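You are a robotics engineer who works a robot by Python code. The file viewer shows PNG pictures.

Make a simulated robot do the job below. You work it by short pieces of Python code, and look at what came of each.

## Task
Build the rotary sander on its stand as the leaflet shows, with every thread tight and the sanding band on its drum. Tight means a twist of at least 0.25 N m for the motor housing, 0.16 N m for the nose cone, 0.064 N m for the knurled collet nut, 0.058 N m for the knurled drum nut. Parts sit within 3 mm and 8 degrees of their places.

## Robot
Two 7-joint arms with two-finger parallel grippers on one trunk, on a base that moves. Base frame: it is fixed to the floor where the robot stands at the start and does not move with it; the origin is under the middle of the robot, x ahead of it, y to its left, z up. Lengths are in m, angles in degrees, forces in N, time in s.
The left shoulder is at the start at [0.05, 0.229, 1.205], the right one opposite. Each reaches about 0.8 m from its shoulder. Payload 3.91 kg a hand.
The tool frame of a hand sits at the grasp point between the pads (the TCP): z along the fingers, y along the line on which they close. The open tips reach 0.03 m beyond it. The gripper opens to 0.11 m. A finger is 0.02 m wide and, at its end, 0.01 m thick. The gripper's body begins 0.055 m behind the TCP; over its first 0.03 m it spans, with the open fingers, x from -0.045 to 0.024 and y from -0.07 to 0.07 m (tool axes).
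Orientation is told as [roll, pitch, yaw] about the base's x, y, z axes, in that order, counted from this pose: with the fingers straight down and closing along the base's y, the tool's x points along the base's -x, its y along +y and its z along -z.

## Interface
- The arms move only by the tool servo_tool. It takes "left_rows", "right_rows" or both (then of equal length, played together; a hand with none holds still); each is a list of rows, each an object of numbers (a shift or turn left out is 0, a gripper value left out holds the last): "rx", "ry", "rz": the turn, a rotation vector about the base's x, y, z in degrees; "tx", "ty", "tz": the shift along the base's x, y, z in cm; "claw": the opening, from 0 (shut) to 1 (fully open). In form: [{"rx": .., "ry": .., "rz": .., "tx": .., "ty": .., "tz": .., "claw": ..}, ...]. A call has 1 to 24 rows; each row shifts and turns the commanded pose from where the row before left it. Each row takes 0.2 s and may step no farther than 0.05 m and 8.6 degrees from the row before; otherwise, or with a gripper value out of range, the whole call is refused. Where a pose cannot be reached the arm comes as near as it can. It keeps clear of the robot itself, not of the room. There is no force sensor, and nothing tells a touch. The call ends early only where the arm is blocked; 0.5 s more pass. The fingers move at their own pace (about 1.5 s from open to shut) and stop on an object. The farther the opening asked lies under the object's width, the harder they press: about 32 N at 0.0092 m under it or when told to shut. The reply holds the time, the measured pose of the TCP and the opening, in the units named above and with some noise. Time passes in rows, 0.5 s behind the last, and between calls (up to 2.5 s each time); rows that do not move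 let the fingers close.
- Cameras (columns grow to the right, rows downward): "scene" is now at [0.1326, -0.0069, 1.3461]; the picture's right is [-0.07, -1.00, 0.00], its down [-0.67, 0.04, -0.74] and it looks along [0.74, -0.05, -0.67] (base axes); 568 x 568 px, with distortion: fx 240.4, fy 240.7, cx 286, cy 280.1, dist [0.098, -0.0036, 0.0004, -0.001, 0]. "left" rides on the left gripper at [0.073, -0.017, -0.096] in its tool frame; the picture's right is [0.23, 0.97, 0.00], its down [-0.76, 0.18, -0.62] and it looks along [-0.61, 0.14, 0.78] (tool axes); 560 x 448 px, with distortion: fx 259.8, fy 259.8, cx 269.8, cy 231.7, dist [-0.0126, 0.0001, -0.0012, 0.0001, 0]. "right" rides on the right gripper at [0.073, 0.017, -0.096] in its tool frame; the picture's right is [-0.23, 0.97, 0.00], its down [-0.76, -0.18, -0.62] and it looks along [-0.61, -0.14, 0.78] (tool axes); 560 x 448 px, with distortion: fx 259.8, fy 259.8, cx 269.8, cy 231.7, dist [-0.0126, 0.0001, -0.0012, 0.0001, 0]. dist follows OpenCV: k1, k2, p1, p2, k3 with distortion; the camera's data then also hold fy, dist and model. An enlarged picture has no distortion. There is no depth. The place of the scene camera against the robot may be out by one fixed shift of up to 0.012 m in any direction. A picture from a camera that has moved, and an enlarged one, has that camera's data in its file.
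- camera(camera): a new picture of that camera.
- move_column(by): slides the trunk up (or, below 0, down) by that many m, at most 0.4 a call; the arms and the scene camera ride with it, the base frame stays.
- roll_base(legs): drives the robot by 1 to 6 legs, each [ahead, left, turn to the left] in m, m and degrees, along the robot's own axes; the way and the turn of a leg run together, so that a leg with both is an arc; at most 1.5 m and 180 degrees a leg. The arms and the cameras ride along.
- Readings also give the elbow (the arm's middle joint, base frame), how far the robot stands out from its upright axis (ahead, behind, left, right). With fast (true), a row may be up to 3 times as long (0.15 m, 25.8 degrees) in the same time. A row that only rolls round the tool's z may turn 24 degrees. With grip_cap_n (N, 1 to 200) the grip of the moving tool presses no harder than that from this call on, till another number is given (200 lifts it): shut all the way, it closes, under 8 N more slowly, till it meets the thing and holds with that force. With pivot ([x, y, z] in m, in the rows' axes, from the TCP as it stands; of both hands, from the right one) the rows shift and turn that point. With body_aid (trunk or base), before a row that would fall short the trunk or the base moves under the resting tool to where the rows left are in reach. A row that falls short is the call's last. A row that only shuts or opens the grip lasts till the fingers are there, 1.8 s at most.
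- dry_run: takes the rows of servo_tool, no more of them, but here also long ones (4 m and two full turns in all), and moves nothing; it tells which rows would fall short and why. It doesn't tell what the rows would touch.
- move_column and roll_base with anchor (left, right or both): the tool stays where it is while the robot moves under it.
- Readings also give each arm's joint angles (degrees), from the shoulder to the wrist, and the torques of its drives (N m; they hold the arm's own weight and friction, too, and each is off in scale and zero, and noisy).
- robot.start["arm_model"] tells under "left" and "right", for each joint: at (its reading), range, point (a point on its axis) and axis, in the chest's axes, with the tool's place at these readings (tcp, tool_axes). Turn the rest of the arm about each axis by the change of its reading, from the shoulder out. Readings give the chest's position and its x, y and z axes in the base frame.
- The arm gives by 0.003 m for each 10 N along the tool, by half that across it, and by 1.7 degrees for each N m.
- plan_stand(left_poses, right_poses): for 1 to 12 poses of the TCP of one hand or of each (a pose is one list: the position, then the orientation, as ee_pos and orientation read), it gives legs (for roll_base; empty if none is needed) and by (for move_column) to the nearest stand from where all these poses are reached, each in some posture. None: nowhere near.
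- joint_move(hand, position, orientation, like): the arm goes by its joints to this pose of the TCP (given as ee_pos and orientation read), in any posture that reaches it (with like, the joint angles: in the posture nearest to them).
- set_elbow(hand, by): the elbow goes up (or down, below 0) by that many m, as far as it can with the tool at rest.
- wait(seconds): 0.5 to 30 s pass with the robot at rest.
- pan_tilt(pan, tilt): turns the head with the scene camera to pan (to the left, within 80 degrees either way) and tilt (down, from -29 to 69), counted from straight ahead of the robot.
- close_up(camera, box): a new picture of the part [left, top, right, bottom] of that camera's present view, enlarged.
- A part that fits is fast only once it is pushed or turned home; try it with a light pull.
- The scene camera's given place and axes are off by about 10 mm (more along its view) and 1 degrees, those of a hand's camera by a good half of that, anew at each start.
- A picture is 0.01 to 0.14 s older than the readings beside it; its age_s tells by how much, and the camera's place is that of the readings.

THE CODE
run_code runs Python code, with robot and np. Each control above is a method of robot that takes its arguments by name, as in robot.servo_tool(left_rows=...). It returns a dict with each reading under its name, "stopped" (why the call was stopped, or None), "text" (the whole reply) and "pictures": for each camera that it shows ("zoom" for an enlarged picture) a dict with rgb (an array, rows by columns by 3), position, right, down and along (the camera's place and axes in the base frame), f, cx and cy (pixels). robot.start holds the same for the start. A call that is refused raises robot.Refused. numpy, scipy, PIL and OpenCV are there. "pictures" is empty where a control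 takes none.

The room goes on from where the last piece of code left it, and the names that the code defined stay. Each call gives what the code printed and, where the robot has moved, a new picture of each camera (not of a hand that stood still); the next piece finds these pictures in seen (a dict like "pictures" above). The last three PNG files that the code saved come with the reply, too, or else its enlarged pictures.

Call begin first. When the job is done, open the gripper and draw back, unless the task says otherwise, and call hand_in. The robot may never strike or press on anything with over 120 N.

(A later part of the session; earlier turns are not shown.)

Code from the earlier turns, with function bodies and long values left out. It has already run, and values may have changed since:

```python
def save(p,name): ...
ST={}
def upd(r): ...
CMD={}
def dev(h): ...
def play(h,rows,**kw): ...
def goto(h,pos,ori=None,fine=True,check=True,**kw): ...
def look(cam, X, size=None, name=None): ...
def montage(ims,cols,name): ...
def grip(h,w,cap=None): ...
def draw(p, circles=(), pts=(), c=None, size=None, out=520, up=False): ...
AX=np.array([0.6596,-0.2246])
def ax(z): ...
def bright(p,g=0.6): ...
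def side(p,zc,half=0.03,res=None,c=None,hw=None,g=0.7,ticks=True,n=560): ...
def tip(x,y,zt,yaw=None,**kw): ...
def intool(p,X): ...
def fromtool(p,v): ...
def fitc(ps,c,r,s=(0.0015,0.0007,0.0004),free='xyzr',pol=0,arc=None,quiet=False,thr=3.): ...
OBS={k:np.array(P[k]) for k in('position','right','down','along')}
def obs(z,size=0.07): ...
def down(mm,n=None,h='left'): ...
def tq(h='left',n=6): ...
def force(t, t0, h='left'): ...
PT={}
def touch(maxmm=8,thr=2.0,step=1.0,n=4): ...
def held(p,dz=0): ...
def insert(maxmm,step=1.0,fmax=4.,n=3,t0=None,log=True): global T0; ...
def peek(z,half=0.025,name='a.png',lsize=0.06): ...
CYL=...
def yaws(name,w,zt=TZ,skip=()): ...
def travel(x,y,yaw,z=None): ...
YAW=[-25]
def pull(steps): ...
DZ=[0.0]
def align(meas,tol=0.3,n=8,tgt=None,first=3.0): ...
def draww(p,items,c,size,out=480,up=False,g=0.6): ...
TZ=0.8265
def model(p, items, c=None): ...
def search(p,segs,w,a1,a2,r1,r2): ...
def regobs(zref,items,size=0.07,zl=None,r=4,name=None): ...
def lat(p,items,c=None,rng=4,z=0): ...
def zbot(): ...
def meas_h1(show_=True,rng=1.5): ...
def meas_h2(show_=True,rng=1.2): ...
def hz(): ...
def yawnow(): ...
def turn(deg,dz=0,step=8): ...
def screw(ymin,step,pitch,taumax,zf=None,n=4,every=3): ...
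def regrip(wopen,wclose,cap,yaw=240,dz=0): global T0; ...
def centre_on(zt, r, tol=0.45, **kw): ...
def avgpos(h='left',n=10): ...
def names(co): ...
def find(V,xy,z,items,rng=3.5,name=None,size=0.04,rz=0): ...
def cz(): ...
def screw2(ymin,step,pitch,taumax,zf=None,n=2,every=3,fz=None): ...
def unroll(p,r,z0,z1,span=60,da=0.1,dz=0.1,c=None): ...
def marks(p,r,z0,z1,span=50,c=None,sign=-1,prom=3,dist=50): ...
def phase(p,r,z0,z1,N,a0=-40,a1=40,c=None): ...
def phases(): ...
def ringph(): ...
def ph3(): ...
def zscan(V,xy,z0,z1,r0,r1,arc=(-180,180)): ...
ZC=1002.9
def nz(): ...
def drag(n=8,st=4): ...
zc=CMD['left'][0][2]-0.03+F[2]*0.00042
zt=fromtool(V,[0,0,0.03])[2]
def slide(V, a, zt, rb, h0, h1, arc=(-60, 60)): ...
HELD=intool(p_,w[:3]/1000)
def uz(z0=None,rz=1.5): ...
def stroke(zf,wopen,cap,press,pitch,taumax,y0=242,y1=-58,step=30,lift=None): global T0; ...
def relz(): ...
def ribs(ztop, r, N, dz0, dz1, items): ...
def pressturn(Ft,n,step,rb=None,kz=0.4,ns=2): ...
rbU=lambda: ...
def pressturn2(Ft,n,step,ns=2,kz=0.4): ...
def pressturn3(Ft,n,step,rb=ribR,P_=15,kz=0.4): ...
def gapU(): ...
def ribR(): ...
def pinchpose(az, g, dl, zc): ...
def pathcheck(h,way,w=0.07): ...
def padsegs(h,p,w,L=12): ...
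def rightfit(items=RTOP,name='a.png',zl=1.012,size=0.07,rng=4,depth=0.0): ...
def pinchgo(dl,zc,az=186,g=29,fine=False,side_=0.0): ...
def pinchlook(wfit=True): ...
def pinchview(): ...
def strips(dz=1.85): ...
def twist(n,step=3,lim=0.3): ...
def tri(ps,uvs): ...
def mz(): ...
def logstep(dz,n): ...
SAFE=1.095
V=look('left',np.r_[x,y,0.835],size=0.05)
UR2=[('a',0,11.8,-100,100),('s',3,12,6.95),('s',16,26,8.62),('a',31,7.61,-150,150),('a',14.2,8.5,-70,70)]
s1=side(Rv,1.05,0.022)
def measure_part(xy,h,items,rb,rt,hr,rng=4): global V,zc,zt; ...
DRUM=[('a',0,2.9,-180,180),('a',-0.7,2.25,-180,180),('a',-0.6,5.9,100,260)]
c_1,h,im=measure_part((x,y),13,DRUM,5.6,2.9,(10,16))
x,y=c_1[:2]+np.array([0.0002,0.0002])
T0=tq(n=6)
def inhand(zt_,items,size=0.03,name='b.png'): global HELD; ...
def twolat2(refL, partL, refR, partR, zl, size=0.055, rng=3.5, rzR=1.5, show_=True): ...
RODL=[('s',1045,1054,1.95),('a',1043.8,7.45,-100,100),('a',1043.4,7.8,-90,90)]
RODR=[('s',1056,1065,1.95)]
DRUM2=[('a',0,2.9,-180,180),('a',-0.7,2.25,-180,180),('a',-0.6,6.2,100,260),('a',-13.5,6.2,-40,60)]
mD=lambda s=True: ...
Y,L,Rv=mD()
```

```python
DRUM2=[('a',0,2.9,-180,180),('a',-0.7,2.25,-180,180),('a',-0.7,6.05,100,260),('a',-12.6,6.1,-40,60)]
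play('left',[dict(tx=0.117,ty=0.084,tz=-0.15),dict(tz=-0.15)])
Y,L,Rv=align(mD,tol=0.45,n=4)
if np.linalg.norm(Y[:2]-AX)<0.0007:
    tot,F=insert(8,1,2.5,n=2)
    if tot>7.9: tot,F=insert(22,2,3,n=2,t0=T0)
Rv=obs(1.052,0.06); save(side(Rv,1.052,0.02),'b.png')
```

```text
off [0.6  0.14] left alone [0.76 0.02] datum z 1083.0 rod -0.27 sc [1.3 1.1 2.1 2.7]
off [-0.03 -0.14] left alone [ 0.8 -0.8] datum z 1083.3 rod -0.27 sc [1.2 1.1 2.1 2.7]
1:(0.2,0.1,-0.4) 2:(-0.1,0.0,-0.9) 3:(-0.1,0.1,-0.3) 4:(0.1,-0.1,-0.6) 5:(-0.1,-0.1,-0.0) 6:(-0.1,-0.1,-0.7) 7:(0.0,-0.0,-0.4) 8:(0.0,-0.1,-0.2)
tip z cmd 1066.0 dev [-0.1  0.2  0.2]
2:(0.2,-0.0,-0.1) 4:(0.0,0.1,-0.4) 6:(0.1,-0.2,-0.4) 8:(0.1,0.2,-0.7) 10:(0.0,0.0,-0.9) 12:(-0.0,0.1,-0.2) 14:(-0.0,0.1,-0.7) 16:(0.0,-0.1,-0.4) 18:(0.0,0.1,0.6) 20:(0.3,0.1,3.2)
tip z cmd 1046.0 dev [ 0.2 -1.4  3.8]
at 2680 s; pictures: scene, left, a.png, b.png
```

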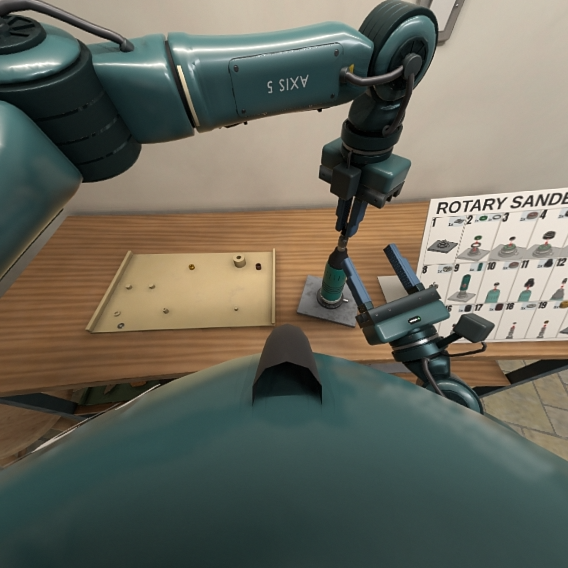

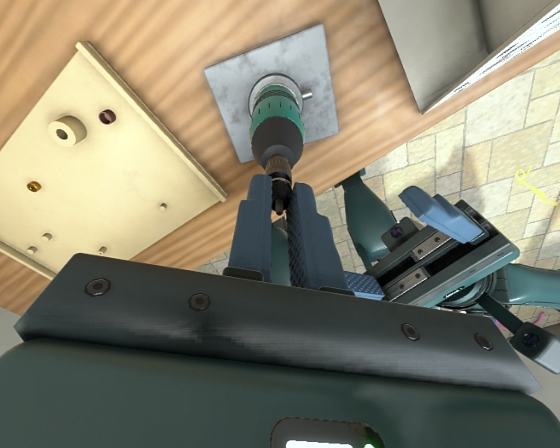

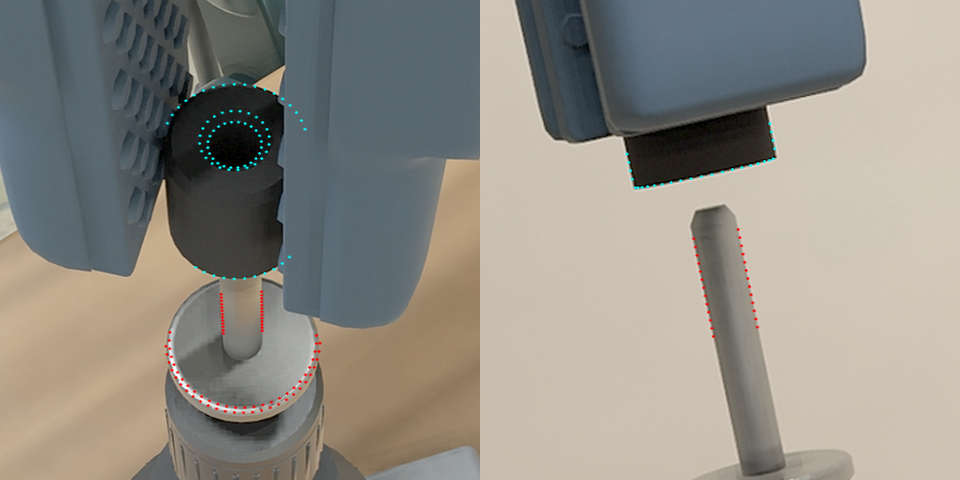

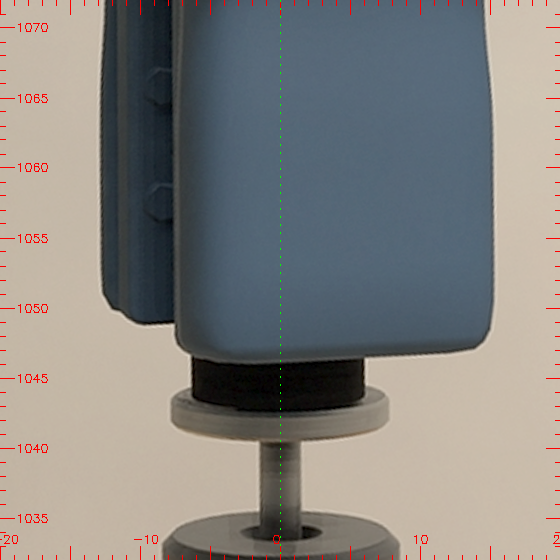

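```python
print(grip('left',0.0,cap=25)); tot,F=insert(6,1,11.5,n=2,t0=T0)
pull([3,2,1,1,1,1]); Rv=obs(1.035,0.08); s1=side(Rv,1.035,0.025,n=480)
tot,F=insert(6,1,3.5,n=2,t0=T0); down(-1.5,1); grip('left',0.026,cap=200); play('left',[dict(tz=1.5)]*2)
Rv=obs(1.048,0.07); montage([s1,side(Rv,1.048,0.022,n=480)],2,'a.png')
```

```text
0.0114
1:(-0.0,-0.1,5.5) 2:(0.1,0.2,7.7) 3:(0.2,0.2,8.6) 4:(0.1,0.1,11.4) 5:(-0.1,0.0,13.0)
tip z cmd 1041.0 dev [-0.7  0.3  8.2]
+3:(0.0,0.2,7.3) +2:(0.4,0.1,3.0) +1:(0.2,0.1,3.4) +1:(0.2,0.0,2.3) +1:(0.1,0.1,0.1) +1:(0.0,0.2,-0.2) [-0.8 -0.8 -0. ]
1:(-0.1,0.1,0.4) 2:(0.1,0.1,0.3) 3:(0.0,-0.2,2.2) 4:(0.0,-0.2,3.7)
tip z cmd 1046.0 dev [-0.3 -0.7  3.4]
at 2700 s; pictures: scene, left, a.png
```

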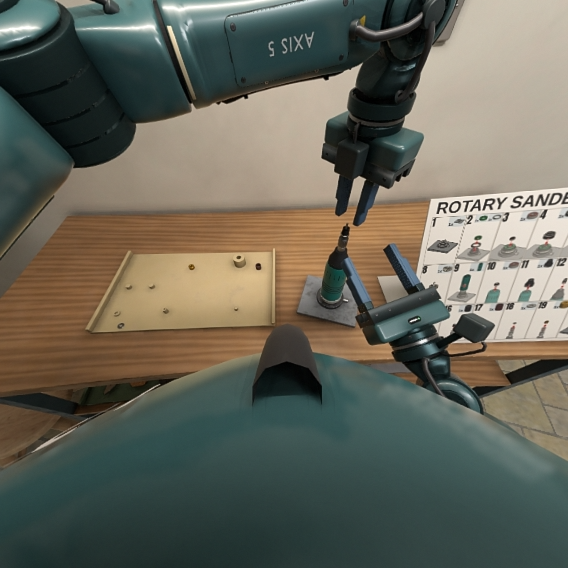

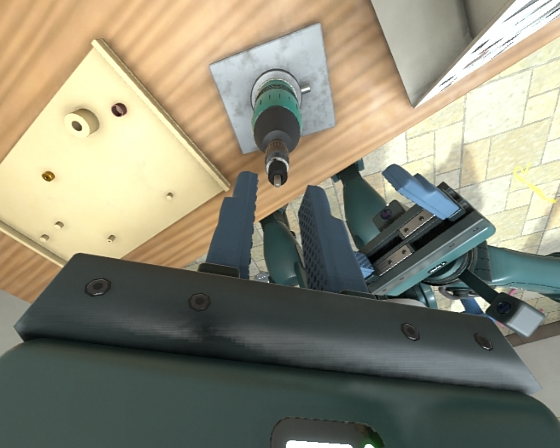

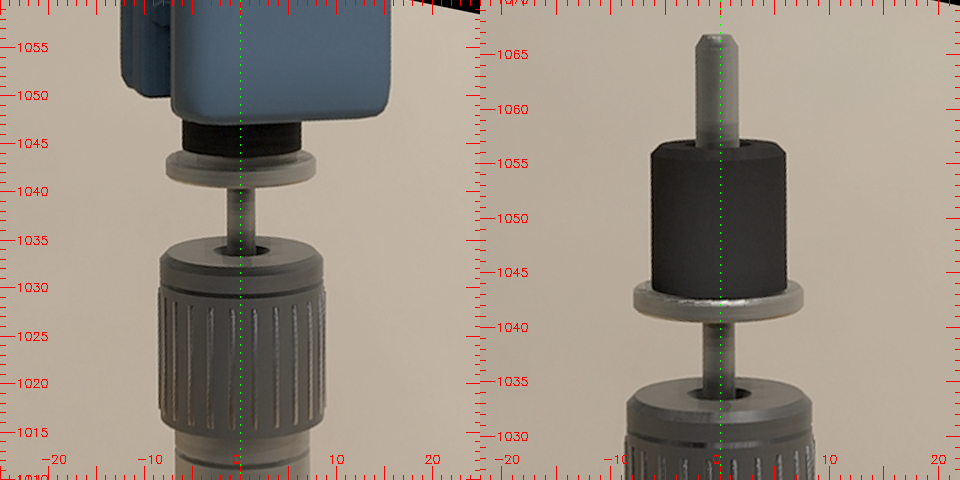

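```python
yaws('band',0.026)
x,y=PT['band'][:2]; travel(x,y,100); tip(x,y,0.862); print(dev('left').round(1))
V=look('left',np.r_[x,y,0.835],size=0.05); save(draw(bright(V),c=np.r_[x,y,0.835],size=0.035,up=True,out=640),'a.png')
```

```text
band -30:6armbase -15:5armbase 0:5armbase 15:9armbase 30:11rim 45:14rim 60:19rim 75:24armbase 90:20armbase 105:12armbase 120:6armbase 135:4armbase 150:6armbase 165:5armbase 180:5armbase 195:9armbase 210:11rim 225:14rim 240:19rim 255:24armbase 270:20armbase
[ 0.2  0.9  1.   0.3  0.1 -0.7]
at 2704 s; pictures: scene, left, a.png
```

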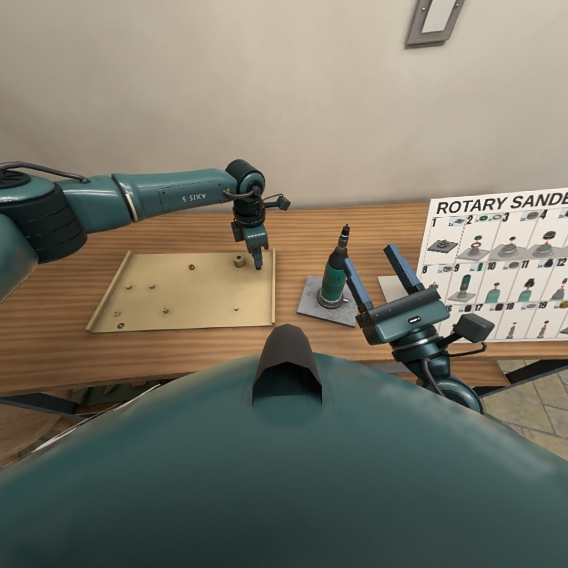

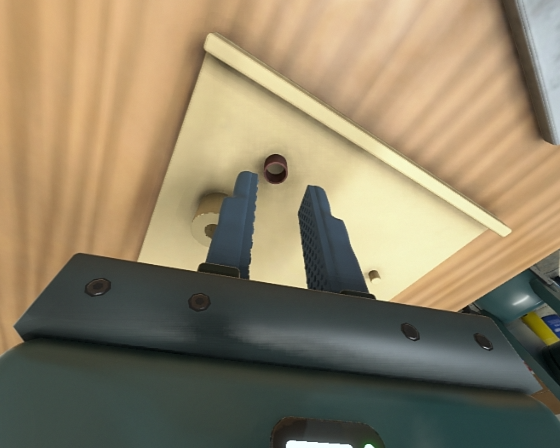

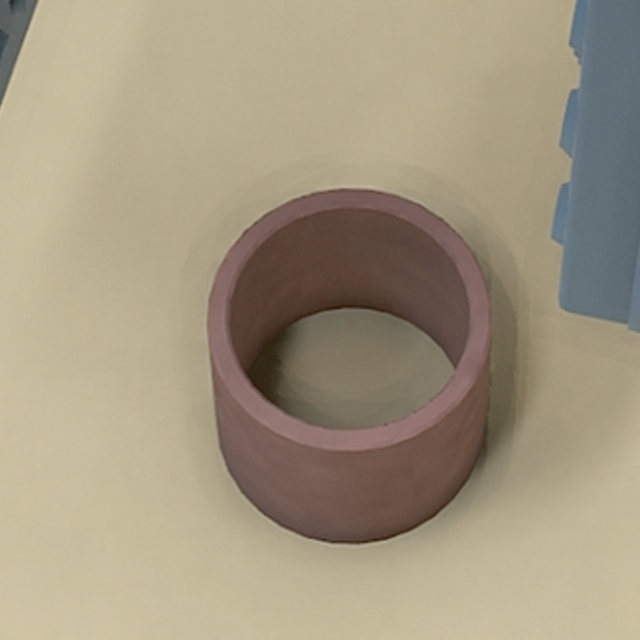

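```python
BAND=[('a',0,7.55,-180,180),('a',0,6.4,-180,180)]
w=find(V,(x,y),826.5+12.7,BAND,rng=5); x,y=w[:2]/1000
travel(x,y,80,z=0.862)
c_1,h,im=measure_part((x,y),12.7,BAND,7.55,7.55,(10,16),rng=2.5); save(im,'a.png')
print(fitc(V,c_1,0.0064,free='r',s=(0.0005,0.0003)))
```

```text
found [791.29 -56.35 839.2 ] sc 1.38
found [790.69 -56.82 839.2 ] sc 1.48
touch after 5.0 F [0.8 0.  2.8] tip z cmd 825.5
found [790.69 -56.62 838.2 ] sc 1.30
circle [790.71 -56.55 838.2    7.59] n 90 inl 78 mad 0.017
[(np.float64(12.4), 1.84), (np.float64(11.8), 0.53), (np.float64(11.4), 0.46)]
[ 0.7907 -0.0564  0.8379] 12.399999999999991 0.007607884896208074 0.8266843342473648
circle [790.69 -56.36 837.9    6.43] n 89 inl 87 mad 0.029
[ 0.7907 -0.0564  0.8379  0.0064]
at 2716 s; pictures: scene, left, a.png
```

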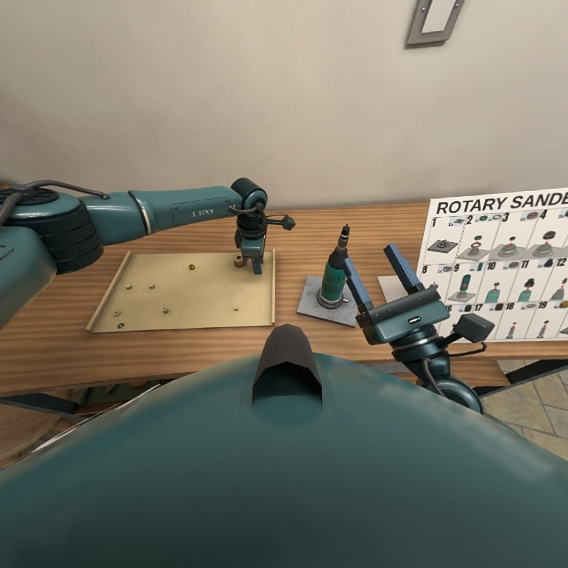

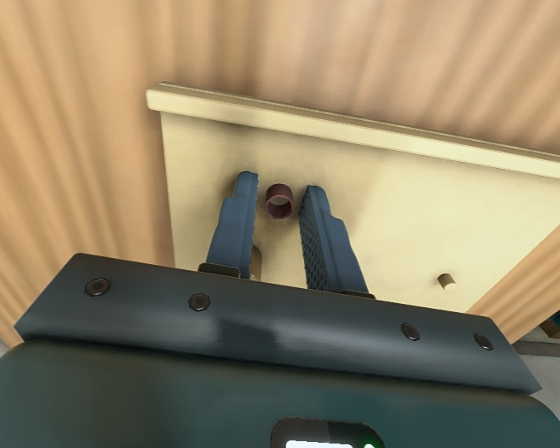

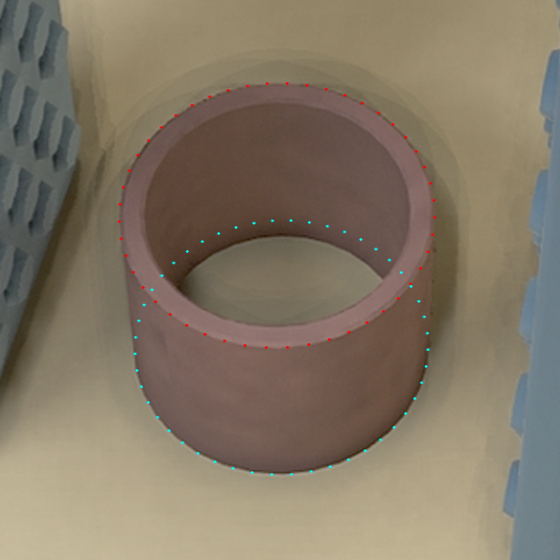

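```python
x,y=c_1[:2]; tip(x,y,zc+0.004); T0=tq(n=6); print(grip('left',0.004,cap=8)); print(force(tq(),T0).round(1))
pull([3,7,15]); CYL.pop('band')
BAND=[('a',0,7.6,-180,180),('a',0,6.43,-180,180)]
inhand(0.034-0.0124,BAND)
travel(AX[0],AX[1],126); tip(AX[0],AX[1],1.074); print(dev('left').round(1))
Rv=regobs(ZC,UR2,size=0.07,zl=1018,r=1.5)
RODL2=[('a',1043.8,7.45,-80,80),('a',1043.4,7.8,-90,90),('s',1045,1052,6.2)]; DRR=[('s',1045,1055,6.2)]
mB=lambda s=True:twolat2(RODL2,BAND,DRR,lambda z:[('s',z-12,z-9,7.6),('a',z-12.4,7.6,-80,80)],1062,show_=s)
Y,L,Rv=mB()
```

```text
0.0147
[-0.1  0.  -0.1]
+3:(-0.1,0.1,0.3) +7:(-0.1,0.2,0.2) +15:(-0.0,0.1,-0.1) [-0.5  1.  -0.4]
found [790.7  -56.58 864.08] sc 1.27
held [ 0.3  -0.05 21.6 ] 0.0146
[-0.2 -0.3  1.8  0.4  0.1 -0.7]
observer shift [-0.02  0.05 -0.05] sc 1.33
off [-0.46 -0.18] left alone [-0.21 -0.38] datum z 1082.7 rod -0.10 sc [1.3 1.2 2.6 2.6]
at 2732 s; pictures: scene, left, b.png, a.png
```

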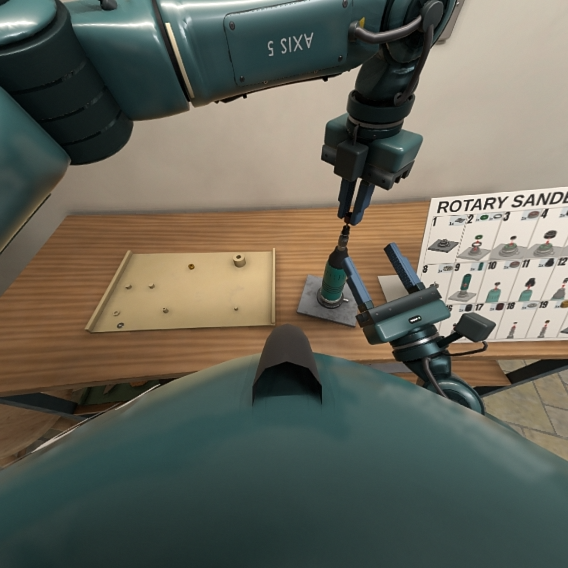

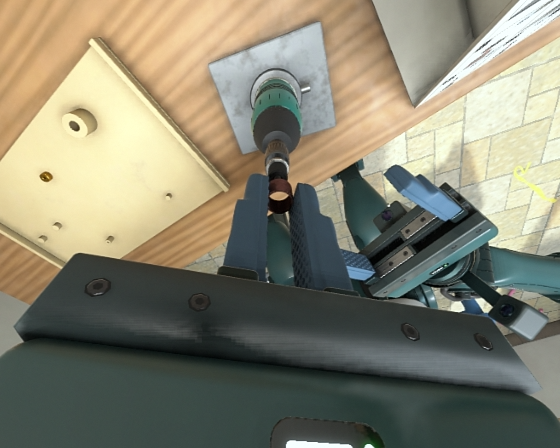

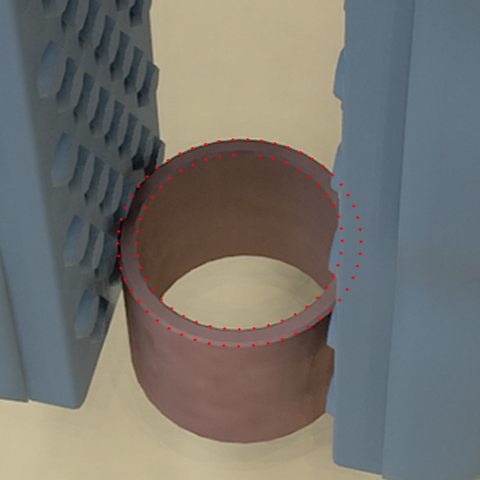

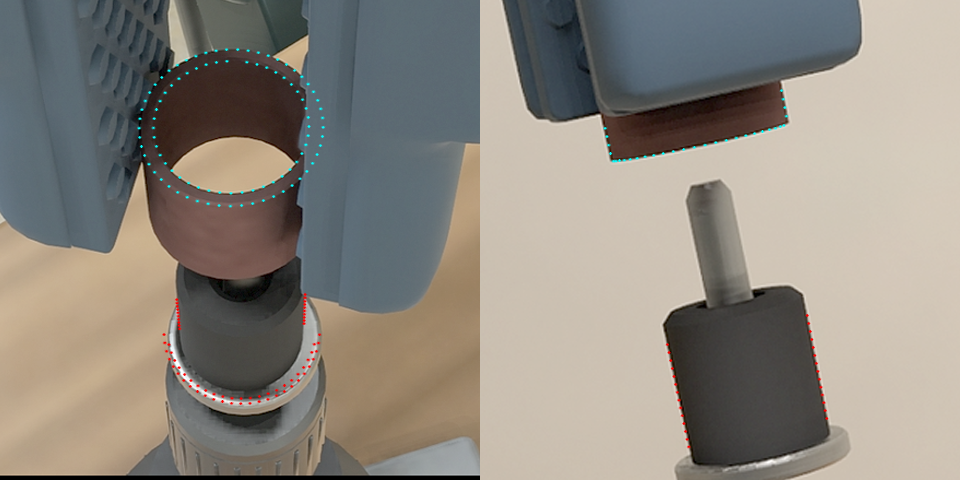

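```python
play('left',[dict(tx=0.04,ty=0.015)]); T0=tq(n=6); tot,F=insert(11,2.75,2.5,n=2,t0=T0)
RODL2=[('a',1043.8,6.2,-70,70),('s',1045,1050,6.2),('a',1041.9,7.7,-60,60)]
mB=lambda s=True:twolat2(RODL2,BAND,DRR,lambda z:[('s',z-12,z-9,7.6),('a',z-12.4,7.6,-80,80)],1057,show_=s,rng=2.5)
Y,L,Rv=align(mB,tol=0.35,n=5)
```

```text
3:(0.1,-0.2,-0.3) 6:(0.0,-0.1,-0.1) 8:(0.1,-0.1,-0.4) 11:(0.0,-0.2,0.2)
tip z cmd 1063.0 dev [-0.7 -0.5  2.8]
off [ 0.35 -0.24] left alone [ 0.14 -0.07] datum z 1071.6 rod -0.05 sc [1.3 1.2 2.6 2.4]
off [ 0.46 -0.7 ] left alone [ 0.37 -0.63] datum z 1071.1 rod -0.10 sc [1.1 1.3 2.6 2.4]
off [ 0.51 -0.18] left alone [ 1.27 -0.78] datum z 1070.9 rod -0.10 sc [0.8 1.2 2.6 2.2]
off [ 0.3  -0.21] left alone [-0.09  0.1 ] datum z 1070.9 rod -0.10 sc [1.2 1.3 2.6 2.3]
off [-0.11  0.17] left alone [-0.36  0.38] datum z 1071.7 rod -0.05 sc [0.9 1.3 2.6 2.3]
at 2741 s; pictures: scene, left, a.png
```

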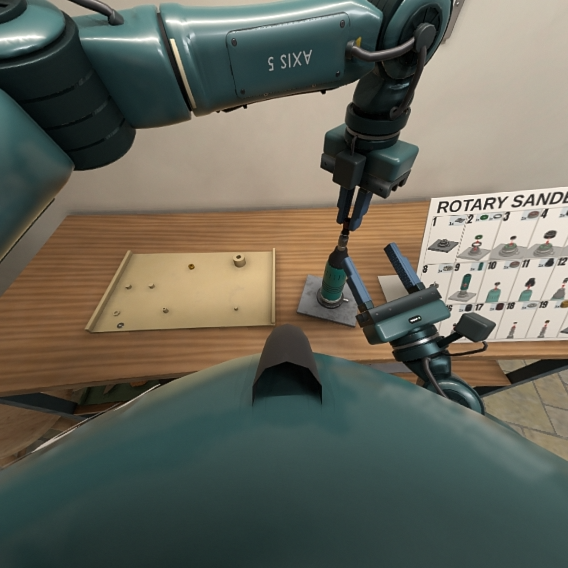

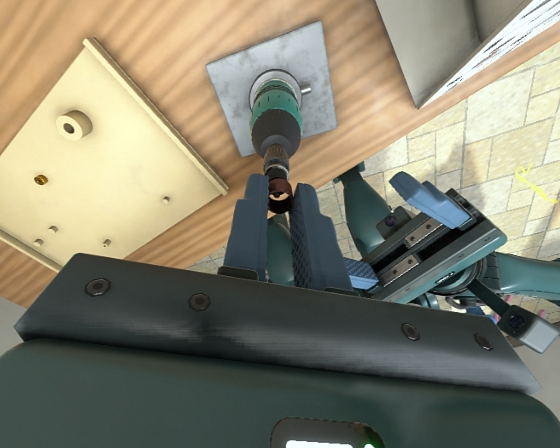

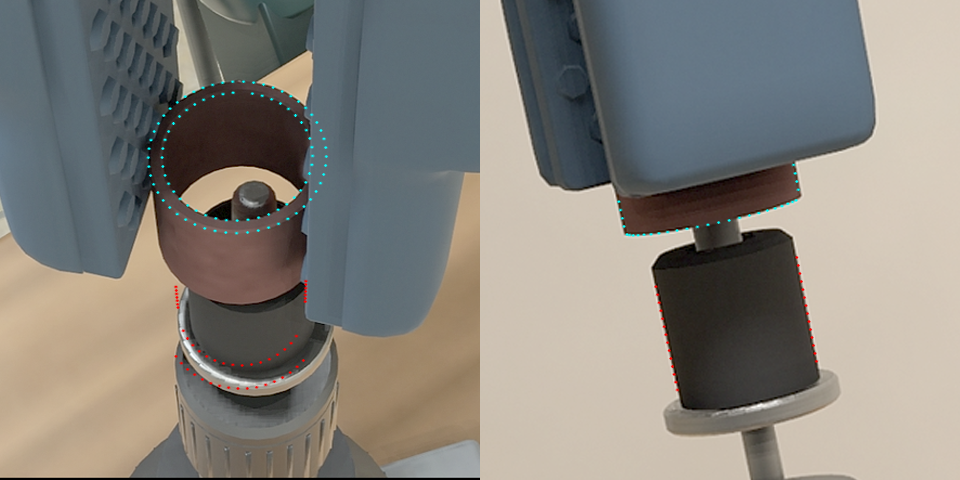

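```python
RODT=[('a',1066.8,1.2,-180,180),('a',1065.8,1.95,80,280),('s',1063.5,1065.5,1.95),('a',1041.9,7.7,-50,50),('a',1043.8,6.2,-50,50)]
DZ[0]=0.0003
mB=lambda s=True:twolat2(RODT,BAND,DRR,lambda z:[('s',z-12,z-9,7.6),('a',z-12.4,7.6,-80,80)],1057,show_=s,rng=3)
Y,L,Rv=mB()
```

```text
off [-1.65 -0.38] left alone [-2.59  0.38] datum z 1071.9 rod -0.05 sc [0.7 1.3 2.6 2.4]
at 2741 s; pictures: a.png
```

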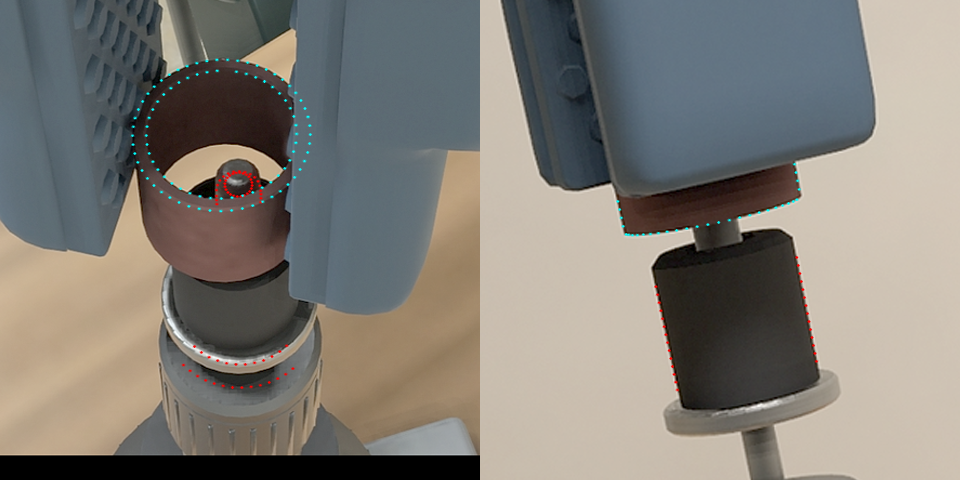

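```python
play('left',[dict(tx=0.14,ty=0.035,tz=0.15),dict(tz=-0.15)])
RODT=[('a',1066.8,1.2,-180,180),('a',1065.8,1.95,80,280),('a',1043.6,7.6,-100,100),('a',1041.9,7.7,-80,80)]
mB=lambda s=True:twolat2(RODT,BAND,DRR,lambda z:[('s',z-12,z-9,7.6),('a',z-12.4,7.6,-80,80)],1057,show_=s,rng=5)
Y,L,Rv=mB(); print(dev('left').round(1),CMD['left'][0])
```

```text
off [0.43 0.67] left alone [0.73 0.43] datum z 1071.4 rod -0.10 sc [1.6 1.2 2.6 2.4]
[ 0.5  0.8  1.9  0.4  0.2 -0.7] [ 0.6604 -0.2233  1.093 ]
at 2742 s; pictures: scene, a.png
```

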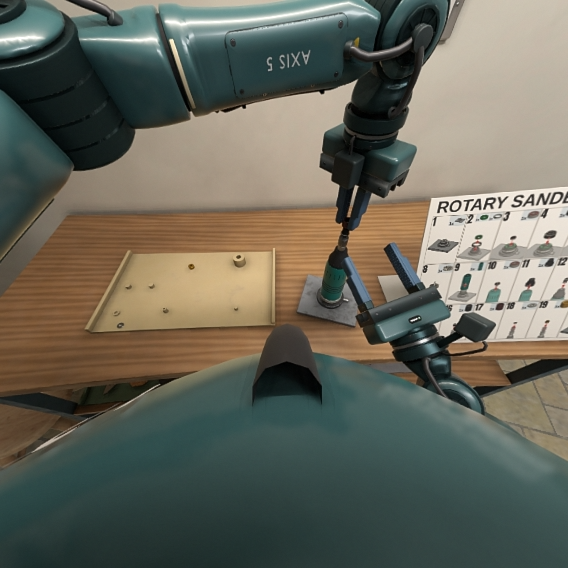

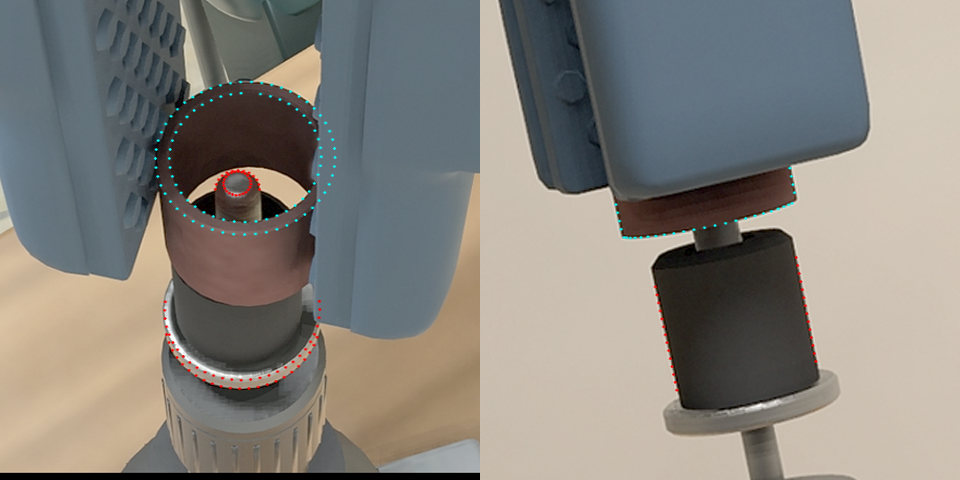

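```python
Y,L,Rv=align(mB,tol=0.42,n=5)
if np.linalg.norm(Y[:2]-AX)<0.0006:
    tot,F=insert(18,1,3,n=2)
Rv=obs(1.052,0.06); L=look('left',ax(1.053),size=0.04)
montage([side(Rv,1.052,0.02,n=480),draw(bright(L),c=ax(1.053),size=0.032,out=480,up=True)],2,'b.png')
```

```text
off [0.43 0.67] left alone [0.73 0.43] datum z 1071.4 rod -0.10 sc [1.6 1.2 2.6 2.4]
off [ 0.36 -0.39] left alone [ 0.88 -0.82] datum z 1070.9 rod -0.05 sc [1.5 1.2 2.6 2.3]
off [ 0.31 -0.35] left alone [ 0.51 -0.51] datum z 1071.8 rod -0.05 sc [1.6 1.3 2.6 2.4]
off [-0.15  0.32] left alone [0.12 0.1 ] datum z 1071.5 rod -0.03 sc [1.6 1.3 2.6 2.4]
1:(-0.1,-0.0,0.2) 2:(0.0,-0.1,0.2) 3:(0.0,-0.1,0.5) 4:(-0.2,-0.1,-0.2) 5:(0.1,-0.1,0.5) 6:(-0.1,-0.2,0.3) 7:(-0.1,-0.1,-0.4) 8:(-0.1,0.1,-0.0) 9:(0.0,-0.1,-0.2) 10:(0.1,0.0,0.6) 11:(-0.1,-0.1,0.6) 12:(0.0,0.0,0.3) 13:(0.0,-0.1,-0.2) 14:(0.1,-0.1,0.4) 15:(-0.2,-0.1,1.3) 16:(0.2,-0.3,2.9) 17:(-0.1,-0.0,4.2)
tip z cmd 1046.0 dev [ 0.2 -0.5  3.9]
at 2765 s; pictures: scene, left, a.png, b.png
```

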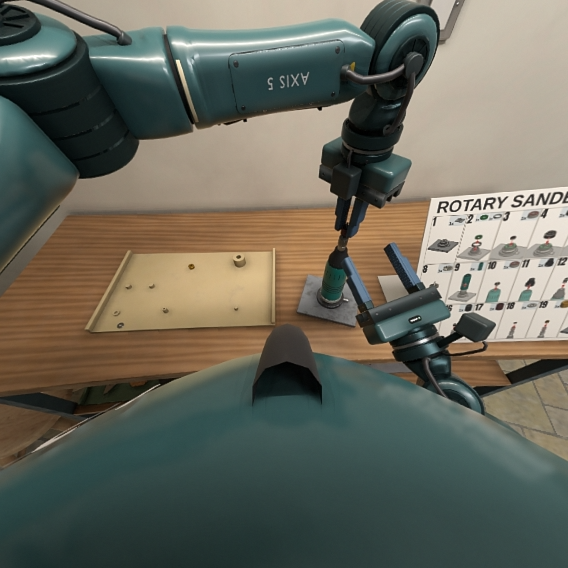

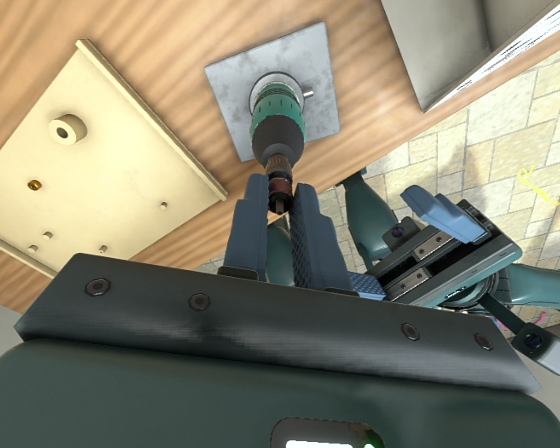

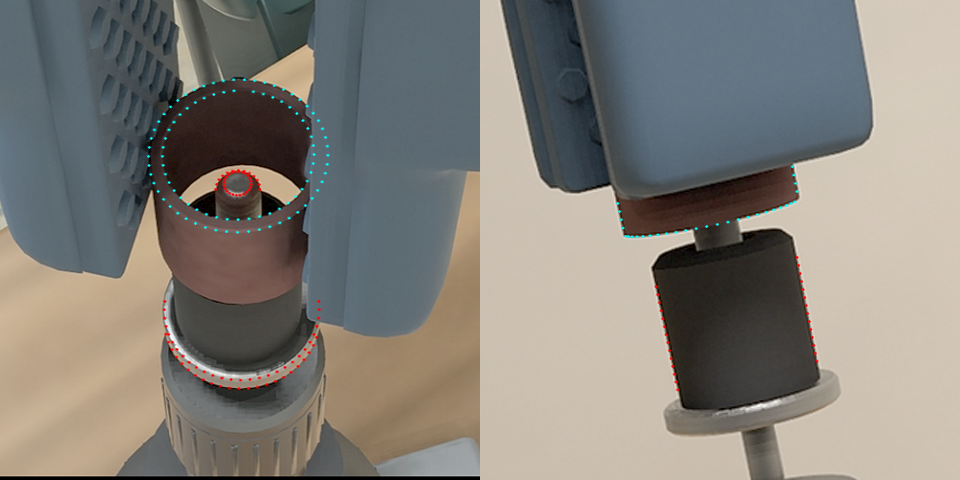

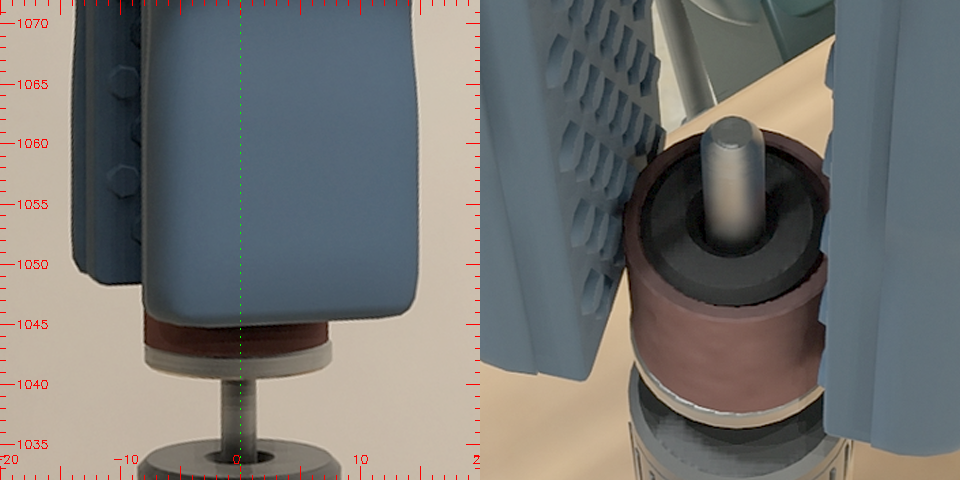

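```python
print(grip('left',0.0,cap=20)); tot,F=insert(5,1,10,n=2,t0=T0)
pull([3,2,1,1,1]); Rv=obs(1.035,0.08); s1=side(Rv,1.035,0.025,n=480)
tot,F=insert(7,1,3.5,n=2,t0=T0); down(-1.5,1); grip('left',0.028,cap=200); play('left',[dict(tz=1.5)]*2)
Rv=obs(1.048,0.07); montage([s1,side(Rv,1.048,0.022,n=480)],2,'a.png')
dl=dev('left'); print(dl.round(1)); yaws('washer',0.024)
```

```text
0.0145
1:(-0.2,0.1,6.8) 2:(0.1,0.2,8.3) 3:(-0.1,0.3,8.5) 4:(0.1,0.3,12.5)
tip z cmd 1042.0 dev [-1.6  0.5  7.2]
+3:(0.0,-0.3,6.2) +2:(0.1,-0.1,2.4) +1:(0.1,0.2,0.5) +1:(-0.1,0.2,0.5) +1:(-0.1,0.2,0.3) [-0.1 -1.2  0.8]
1:(-0.0,-0.0,0.2) 2:(0.0,0.1,-0.0) 3:(-0.2,-0.2,2.7) 4:(0.1,-0.1,4.6)
tip z cmd 1046.0 dev [0.3 0.2 1.9]
[ 0.6 -0.6  0.7  0.2  0.  -0.6]
washer -30:7collet -15:11collet 0:15rim 15:14rim 30:15rim 45:19rim 60:15collet 75:10collet 90:6collet 105:7collet 120:8collet 135:6collet 150:7collet 165:11collet 180:15rim 195:14rim 210:15rim 225:19rim 240:15collet 255:10collet 270:6collet
at 2783 s; pictures: scene, left, a.png
```

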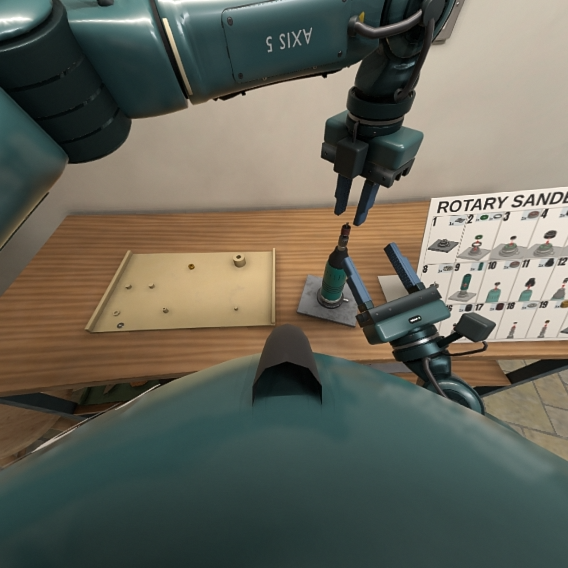

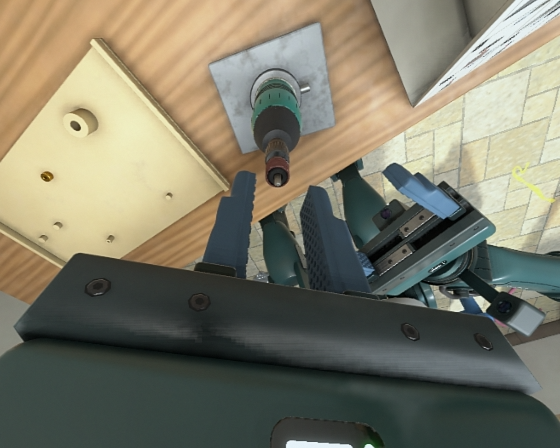

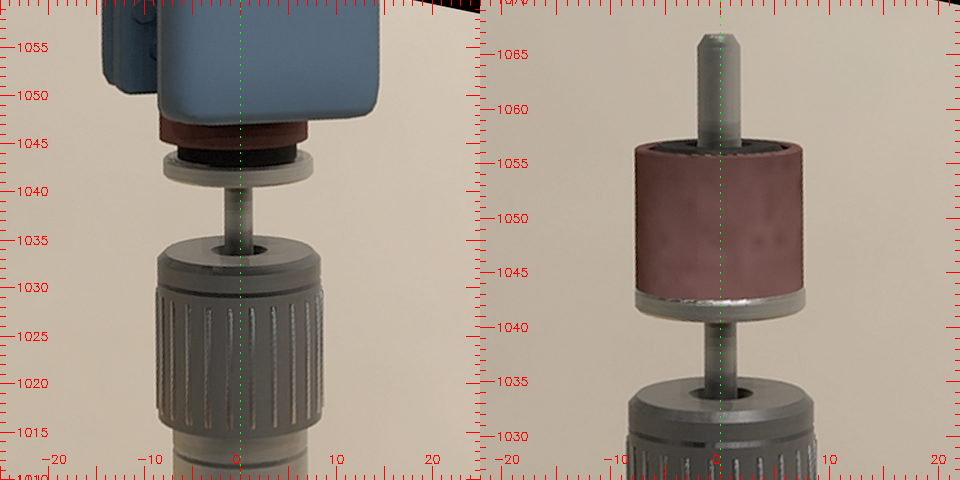

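```python
grip('left',0.024)
x,y=PT['washer'][:2]; travel(x,y,45); tip(x,y,0.85); print(dev('left').round(1))
V=look('left',np.r_[x,y,0.828],size=0.05)
WASH=[('a',0,7.0,-180,180),('a',0,2.6,-180,180)]
w=find(V,(x,y),827.7,WASH,rng=5,name='a.png',size=0.035)
```

```text
[-0.9 -1.2  1.7 -0.1 -0.3 -0.5]
found [664.93 263.86 827.7 ] sc 0.96
at 2790 s; pictures: scene, left, a.png
```

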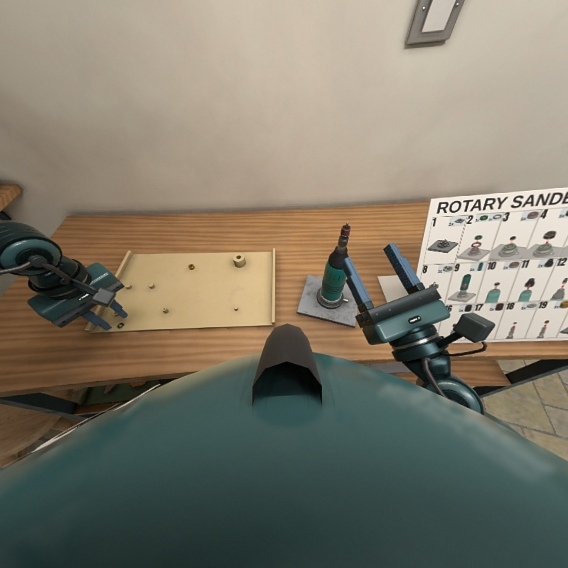

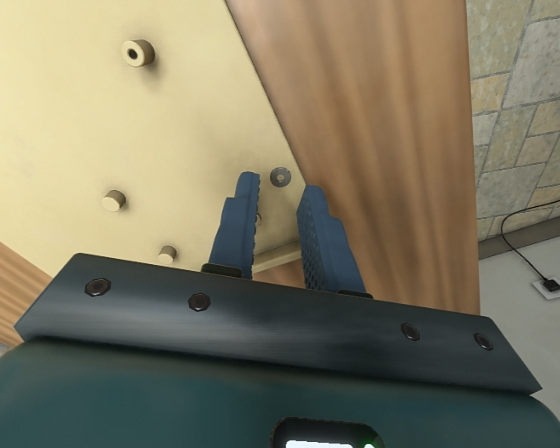

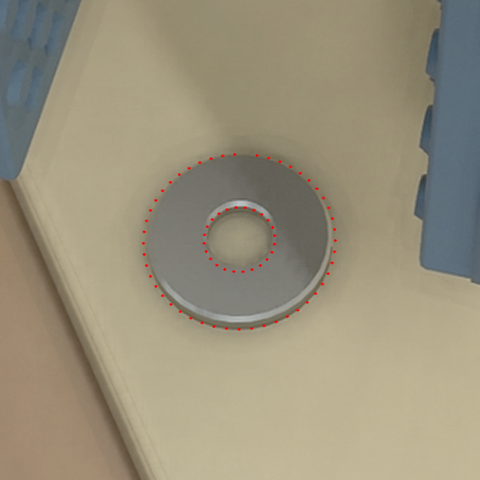

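```python
x,y=w[:2]/1000; grip('left',0.020)
tip(x,y,TZ+0.004); F=touch(thr=1.2); zc=CMD['left'][0][2]-0.03+F[2]*0.00042
V=look('left',np.r_[x,y,TZ],size=0.035); zt=fromtool(V,[0,0,0.03])[2]
WASH=[('a',0,6.65,-180,180),('a',0,2.65,-180,180),('a',-1.5,6.95,-60,60)]
w=find(V,(x,y),zt*1000+1.5,WASH,rng=3,name='a.png',size=0.028); print(intool(V,w[:3]/1000)*1000)
for nm,aa in dict(top=(zt*1000+0.8,zt*1000+2.2,6.3,7.1),hole=(zt*1000+0.8,zt*1000+2.2,2.0,2.9)).items():
    z,r,sc=zscan(V,w[:2]/1000,*aa); print(nm,round(z-zt*1000,2),r,sc)
```

```text
touch after 5.0 F [-0.   0.4  2.9] tip z cmd 825.5
found [664.7  263.29 827.  ] sc 0.99
[ 0.6192 -0.1896 28.4992]
top 1.15 6.45 1.51
hole 1.15 2.7 1.28
at 2802 s; pictures: scene, left, a.png
```

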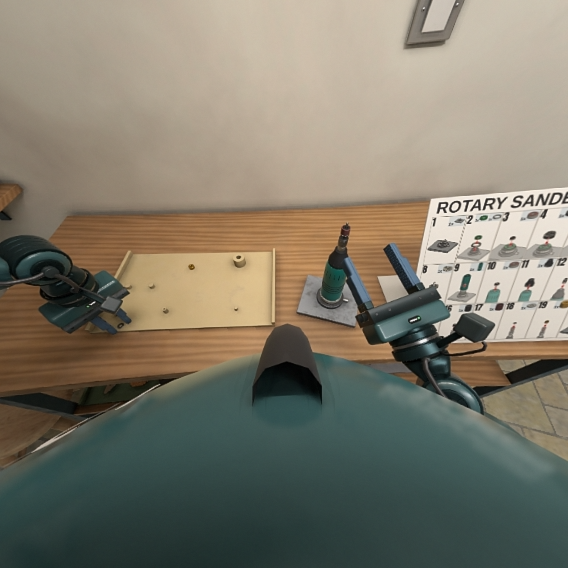

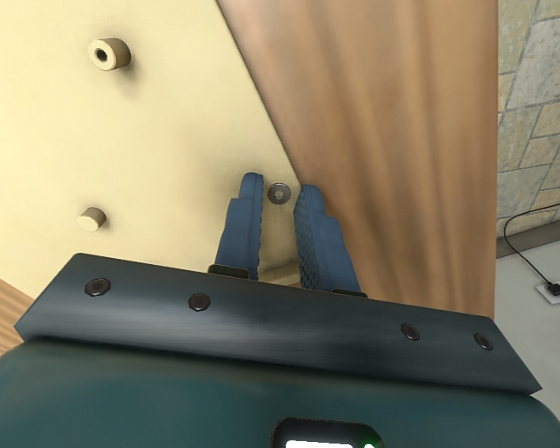

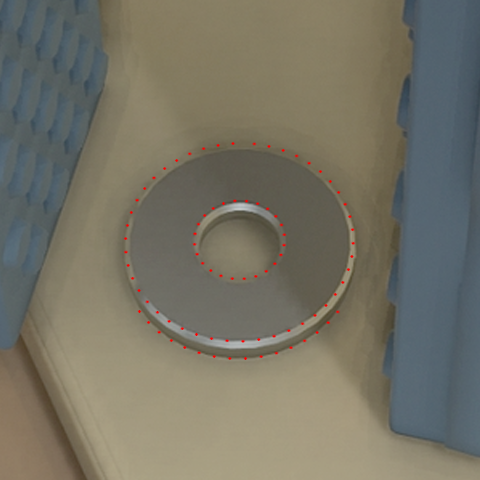

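```python
down(-0.6,1); print(grip('left',0.004,cap=7)); tq(n=2); print(ST['left_gripper_width'])
down(-3,2); down(-7,2); tq(n=2); print(ST['left_gripper_width'])
WASH=[('a',0,6.45,-180,180),('a',0,2.7,-180,180),('a',-0.35,6.8,-70,70)]
inhand(0.0285,WASH,size=0.026,name='a.png')
```

```text
0.0123
0.0123
0.0123
found [664.85 263.55 837.6 ] sc 1.14
held [ 0.33 -0.13 28.5 ] 0.0123
at 2806 s; pictures: scene, left, a.png
```

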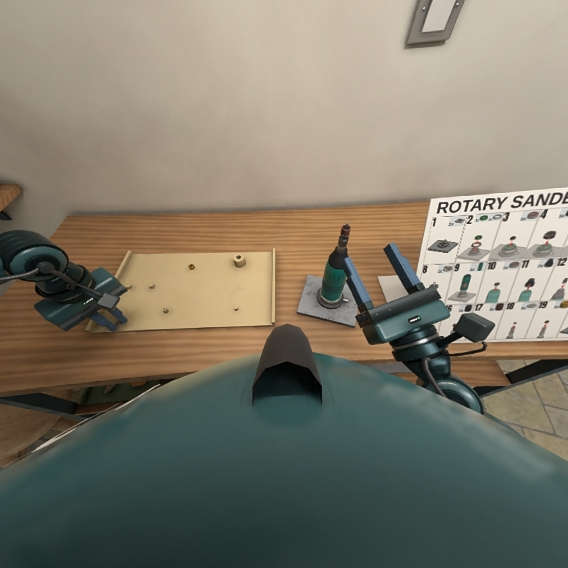

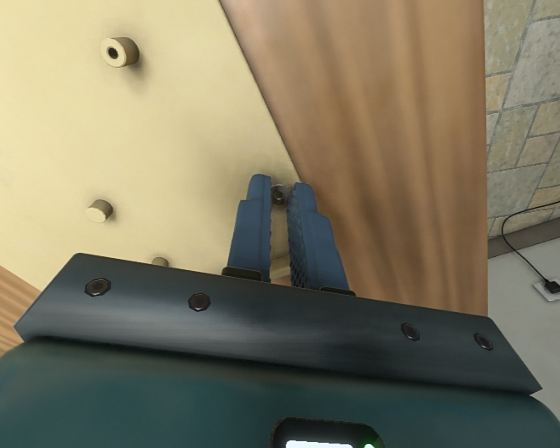

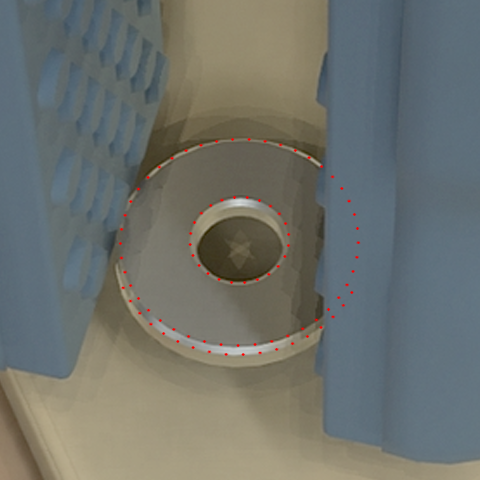

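```python
upd(robot.wait(seconds=6)); inhand(0.0285,WASH,size=0.026,name='b.png')
if ST['left_gripper_width']>0.0118:
    CYL.pop('washer')
    p0=CMD['left'][0].copy(); play('left',[dict(tz=0.5),dict(tz=1.0)]+[dict(tz=2.0)]*12+[dict(tz=0.5)]); print(ST['left_gripper_width'],CMD['left'][0])
    goto('left',[AX[0],AX[1],SAFE+0.03],[0,0,36],fine=False,step=0.025); YAW[0]=36
    tip(AX[0],AX[1],1.072); print(dev('left').round(1),ST['left_gripper_width'])
    inhand(0.0285,WASH,size=0.026,name=None)
    Rv=regobs(ZC,UR2,size=0.07,zl=1018,r=1.5)
    peek(1.064,0.016,lsize=0.04)
```

```text
found [664.85 263.55 837.6 ] sc 1.13
held [ 0.33 -0.13 28.5 ] 0.0123
0.0123 [0.6649 0.2639 1.1261]
[-0.2  0.6 -0.4 -0.  -0.3 -0.8] 0.0123
found [ 659.44 -224.9  1073.5 ] sc 1.22
held [ 0.36 -0.08 28.5 ] 0.0123
observer shift [ 0.05 -0.14 -0.25] sc 1.34
at 2821 s; pictures: scene, left, b.png, a.png
```

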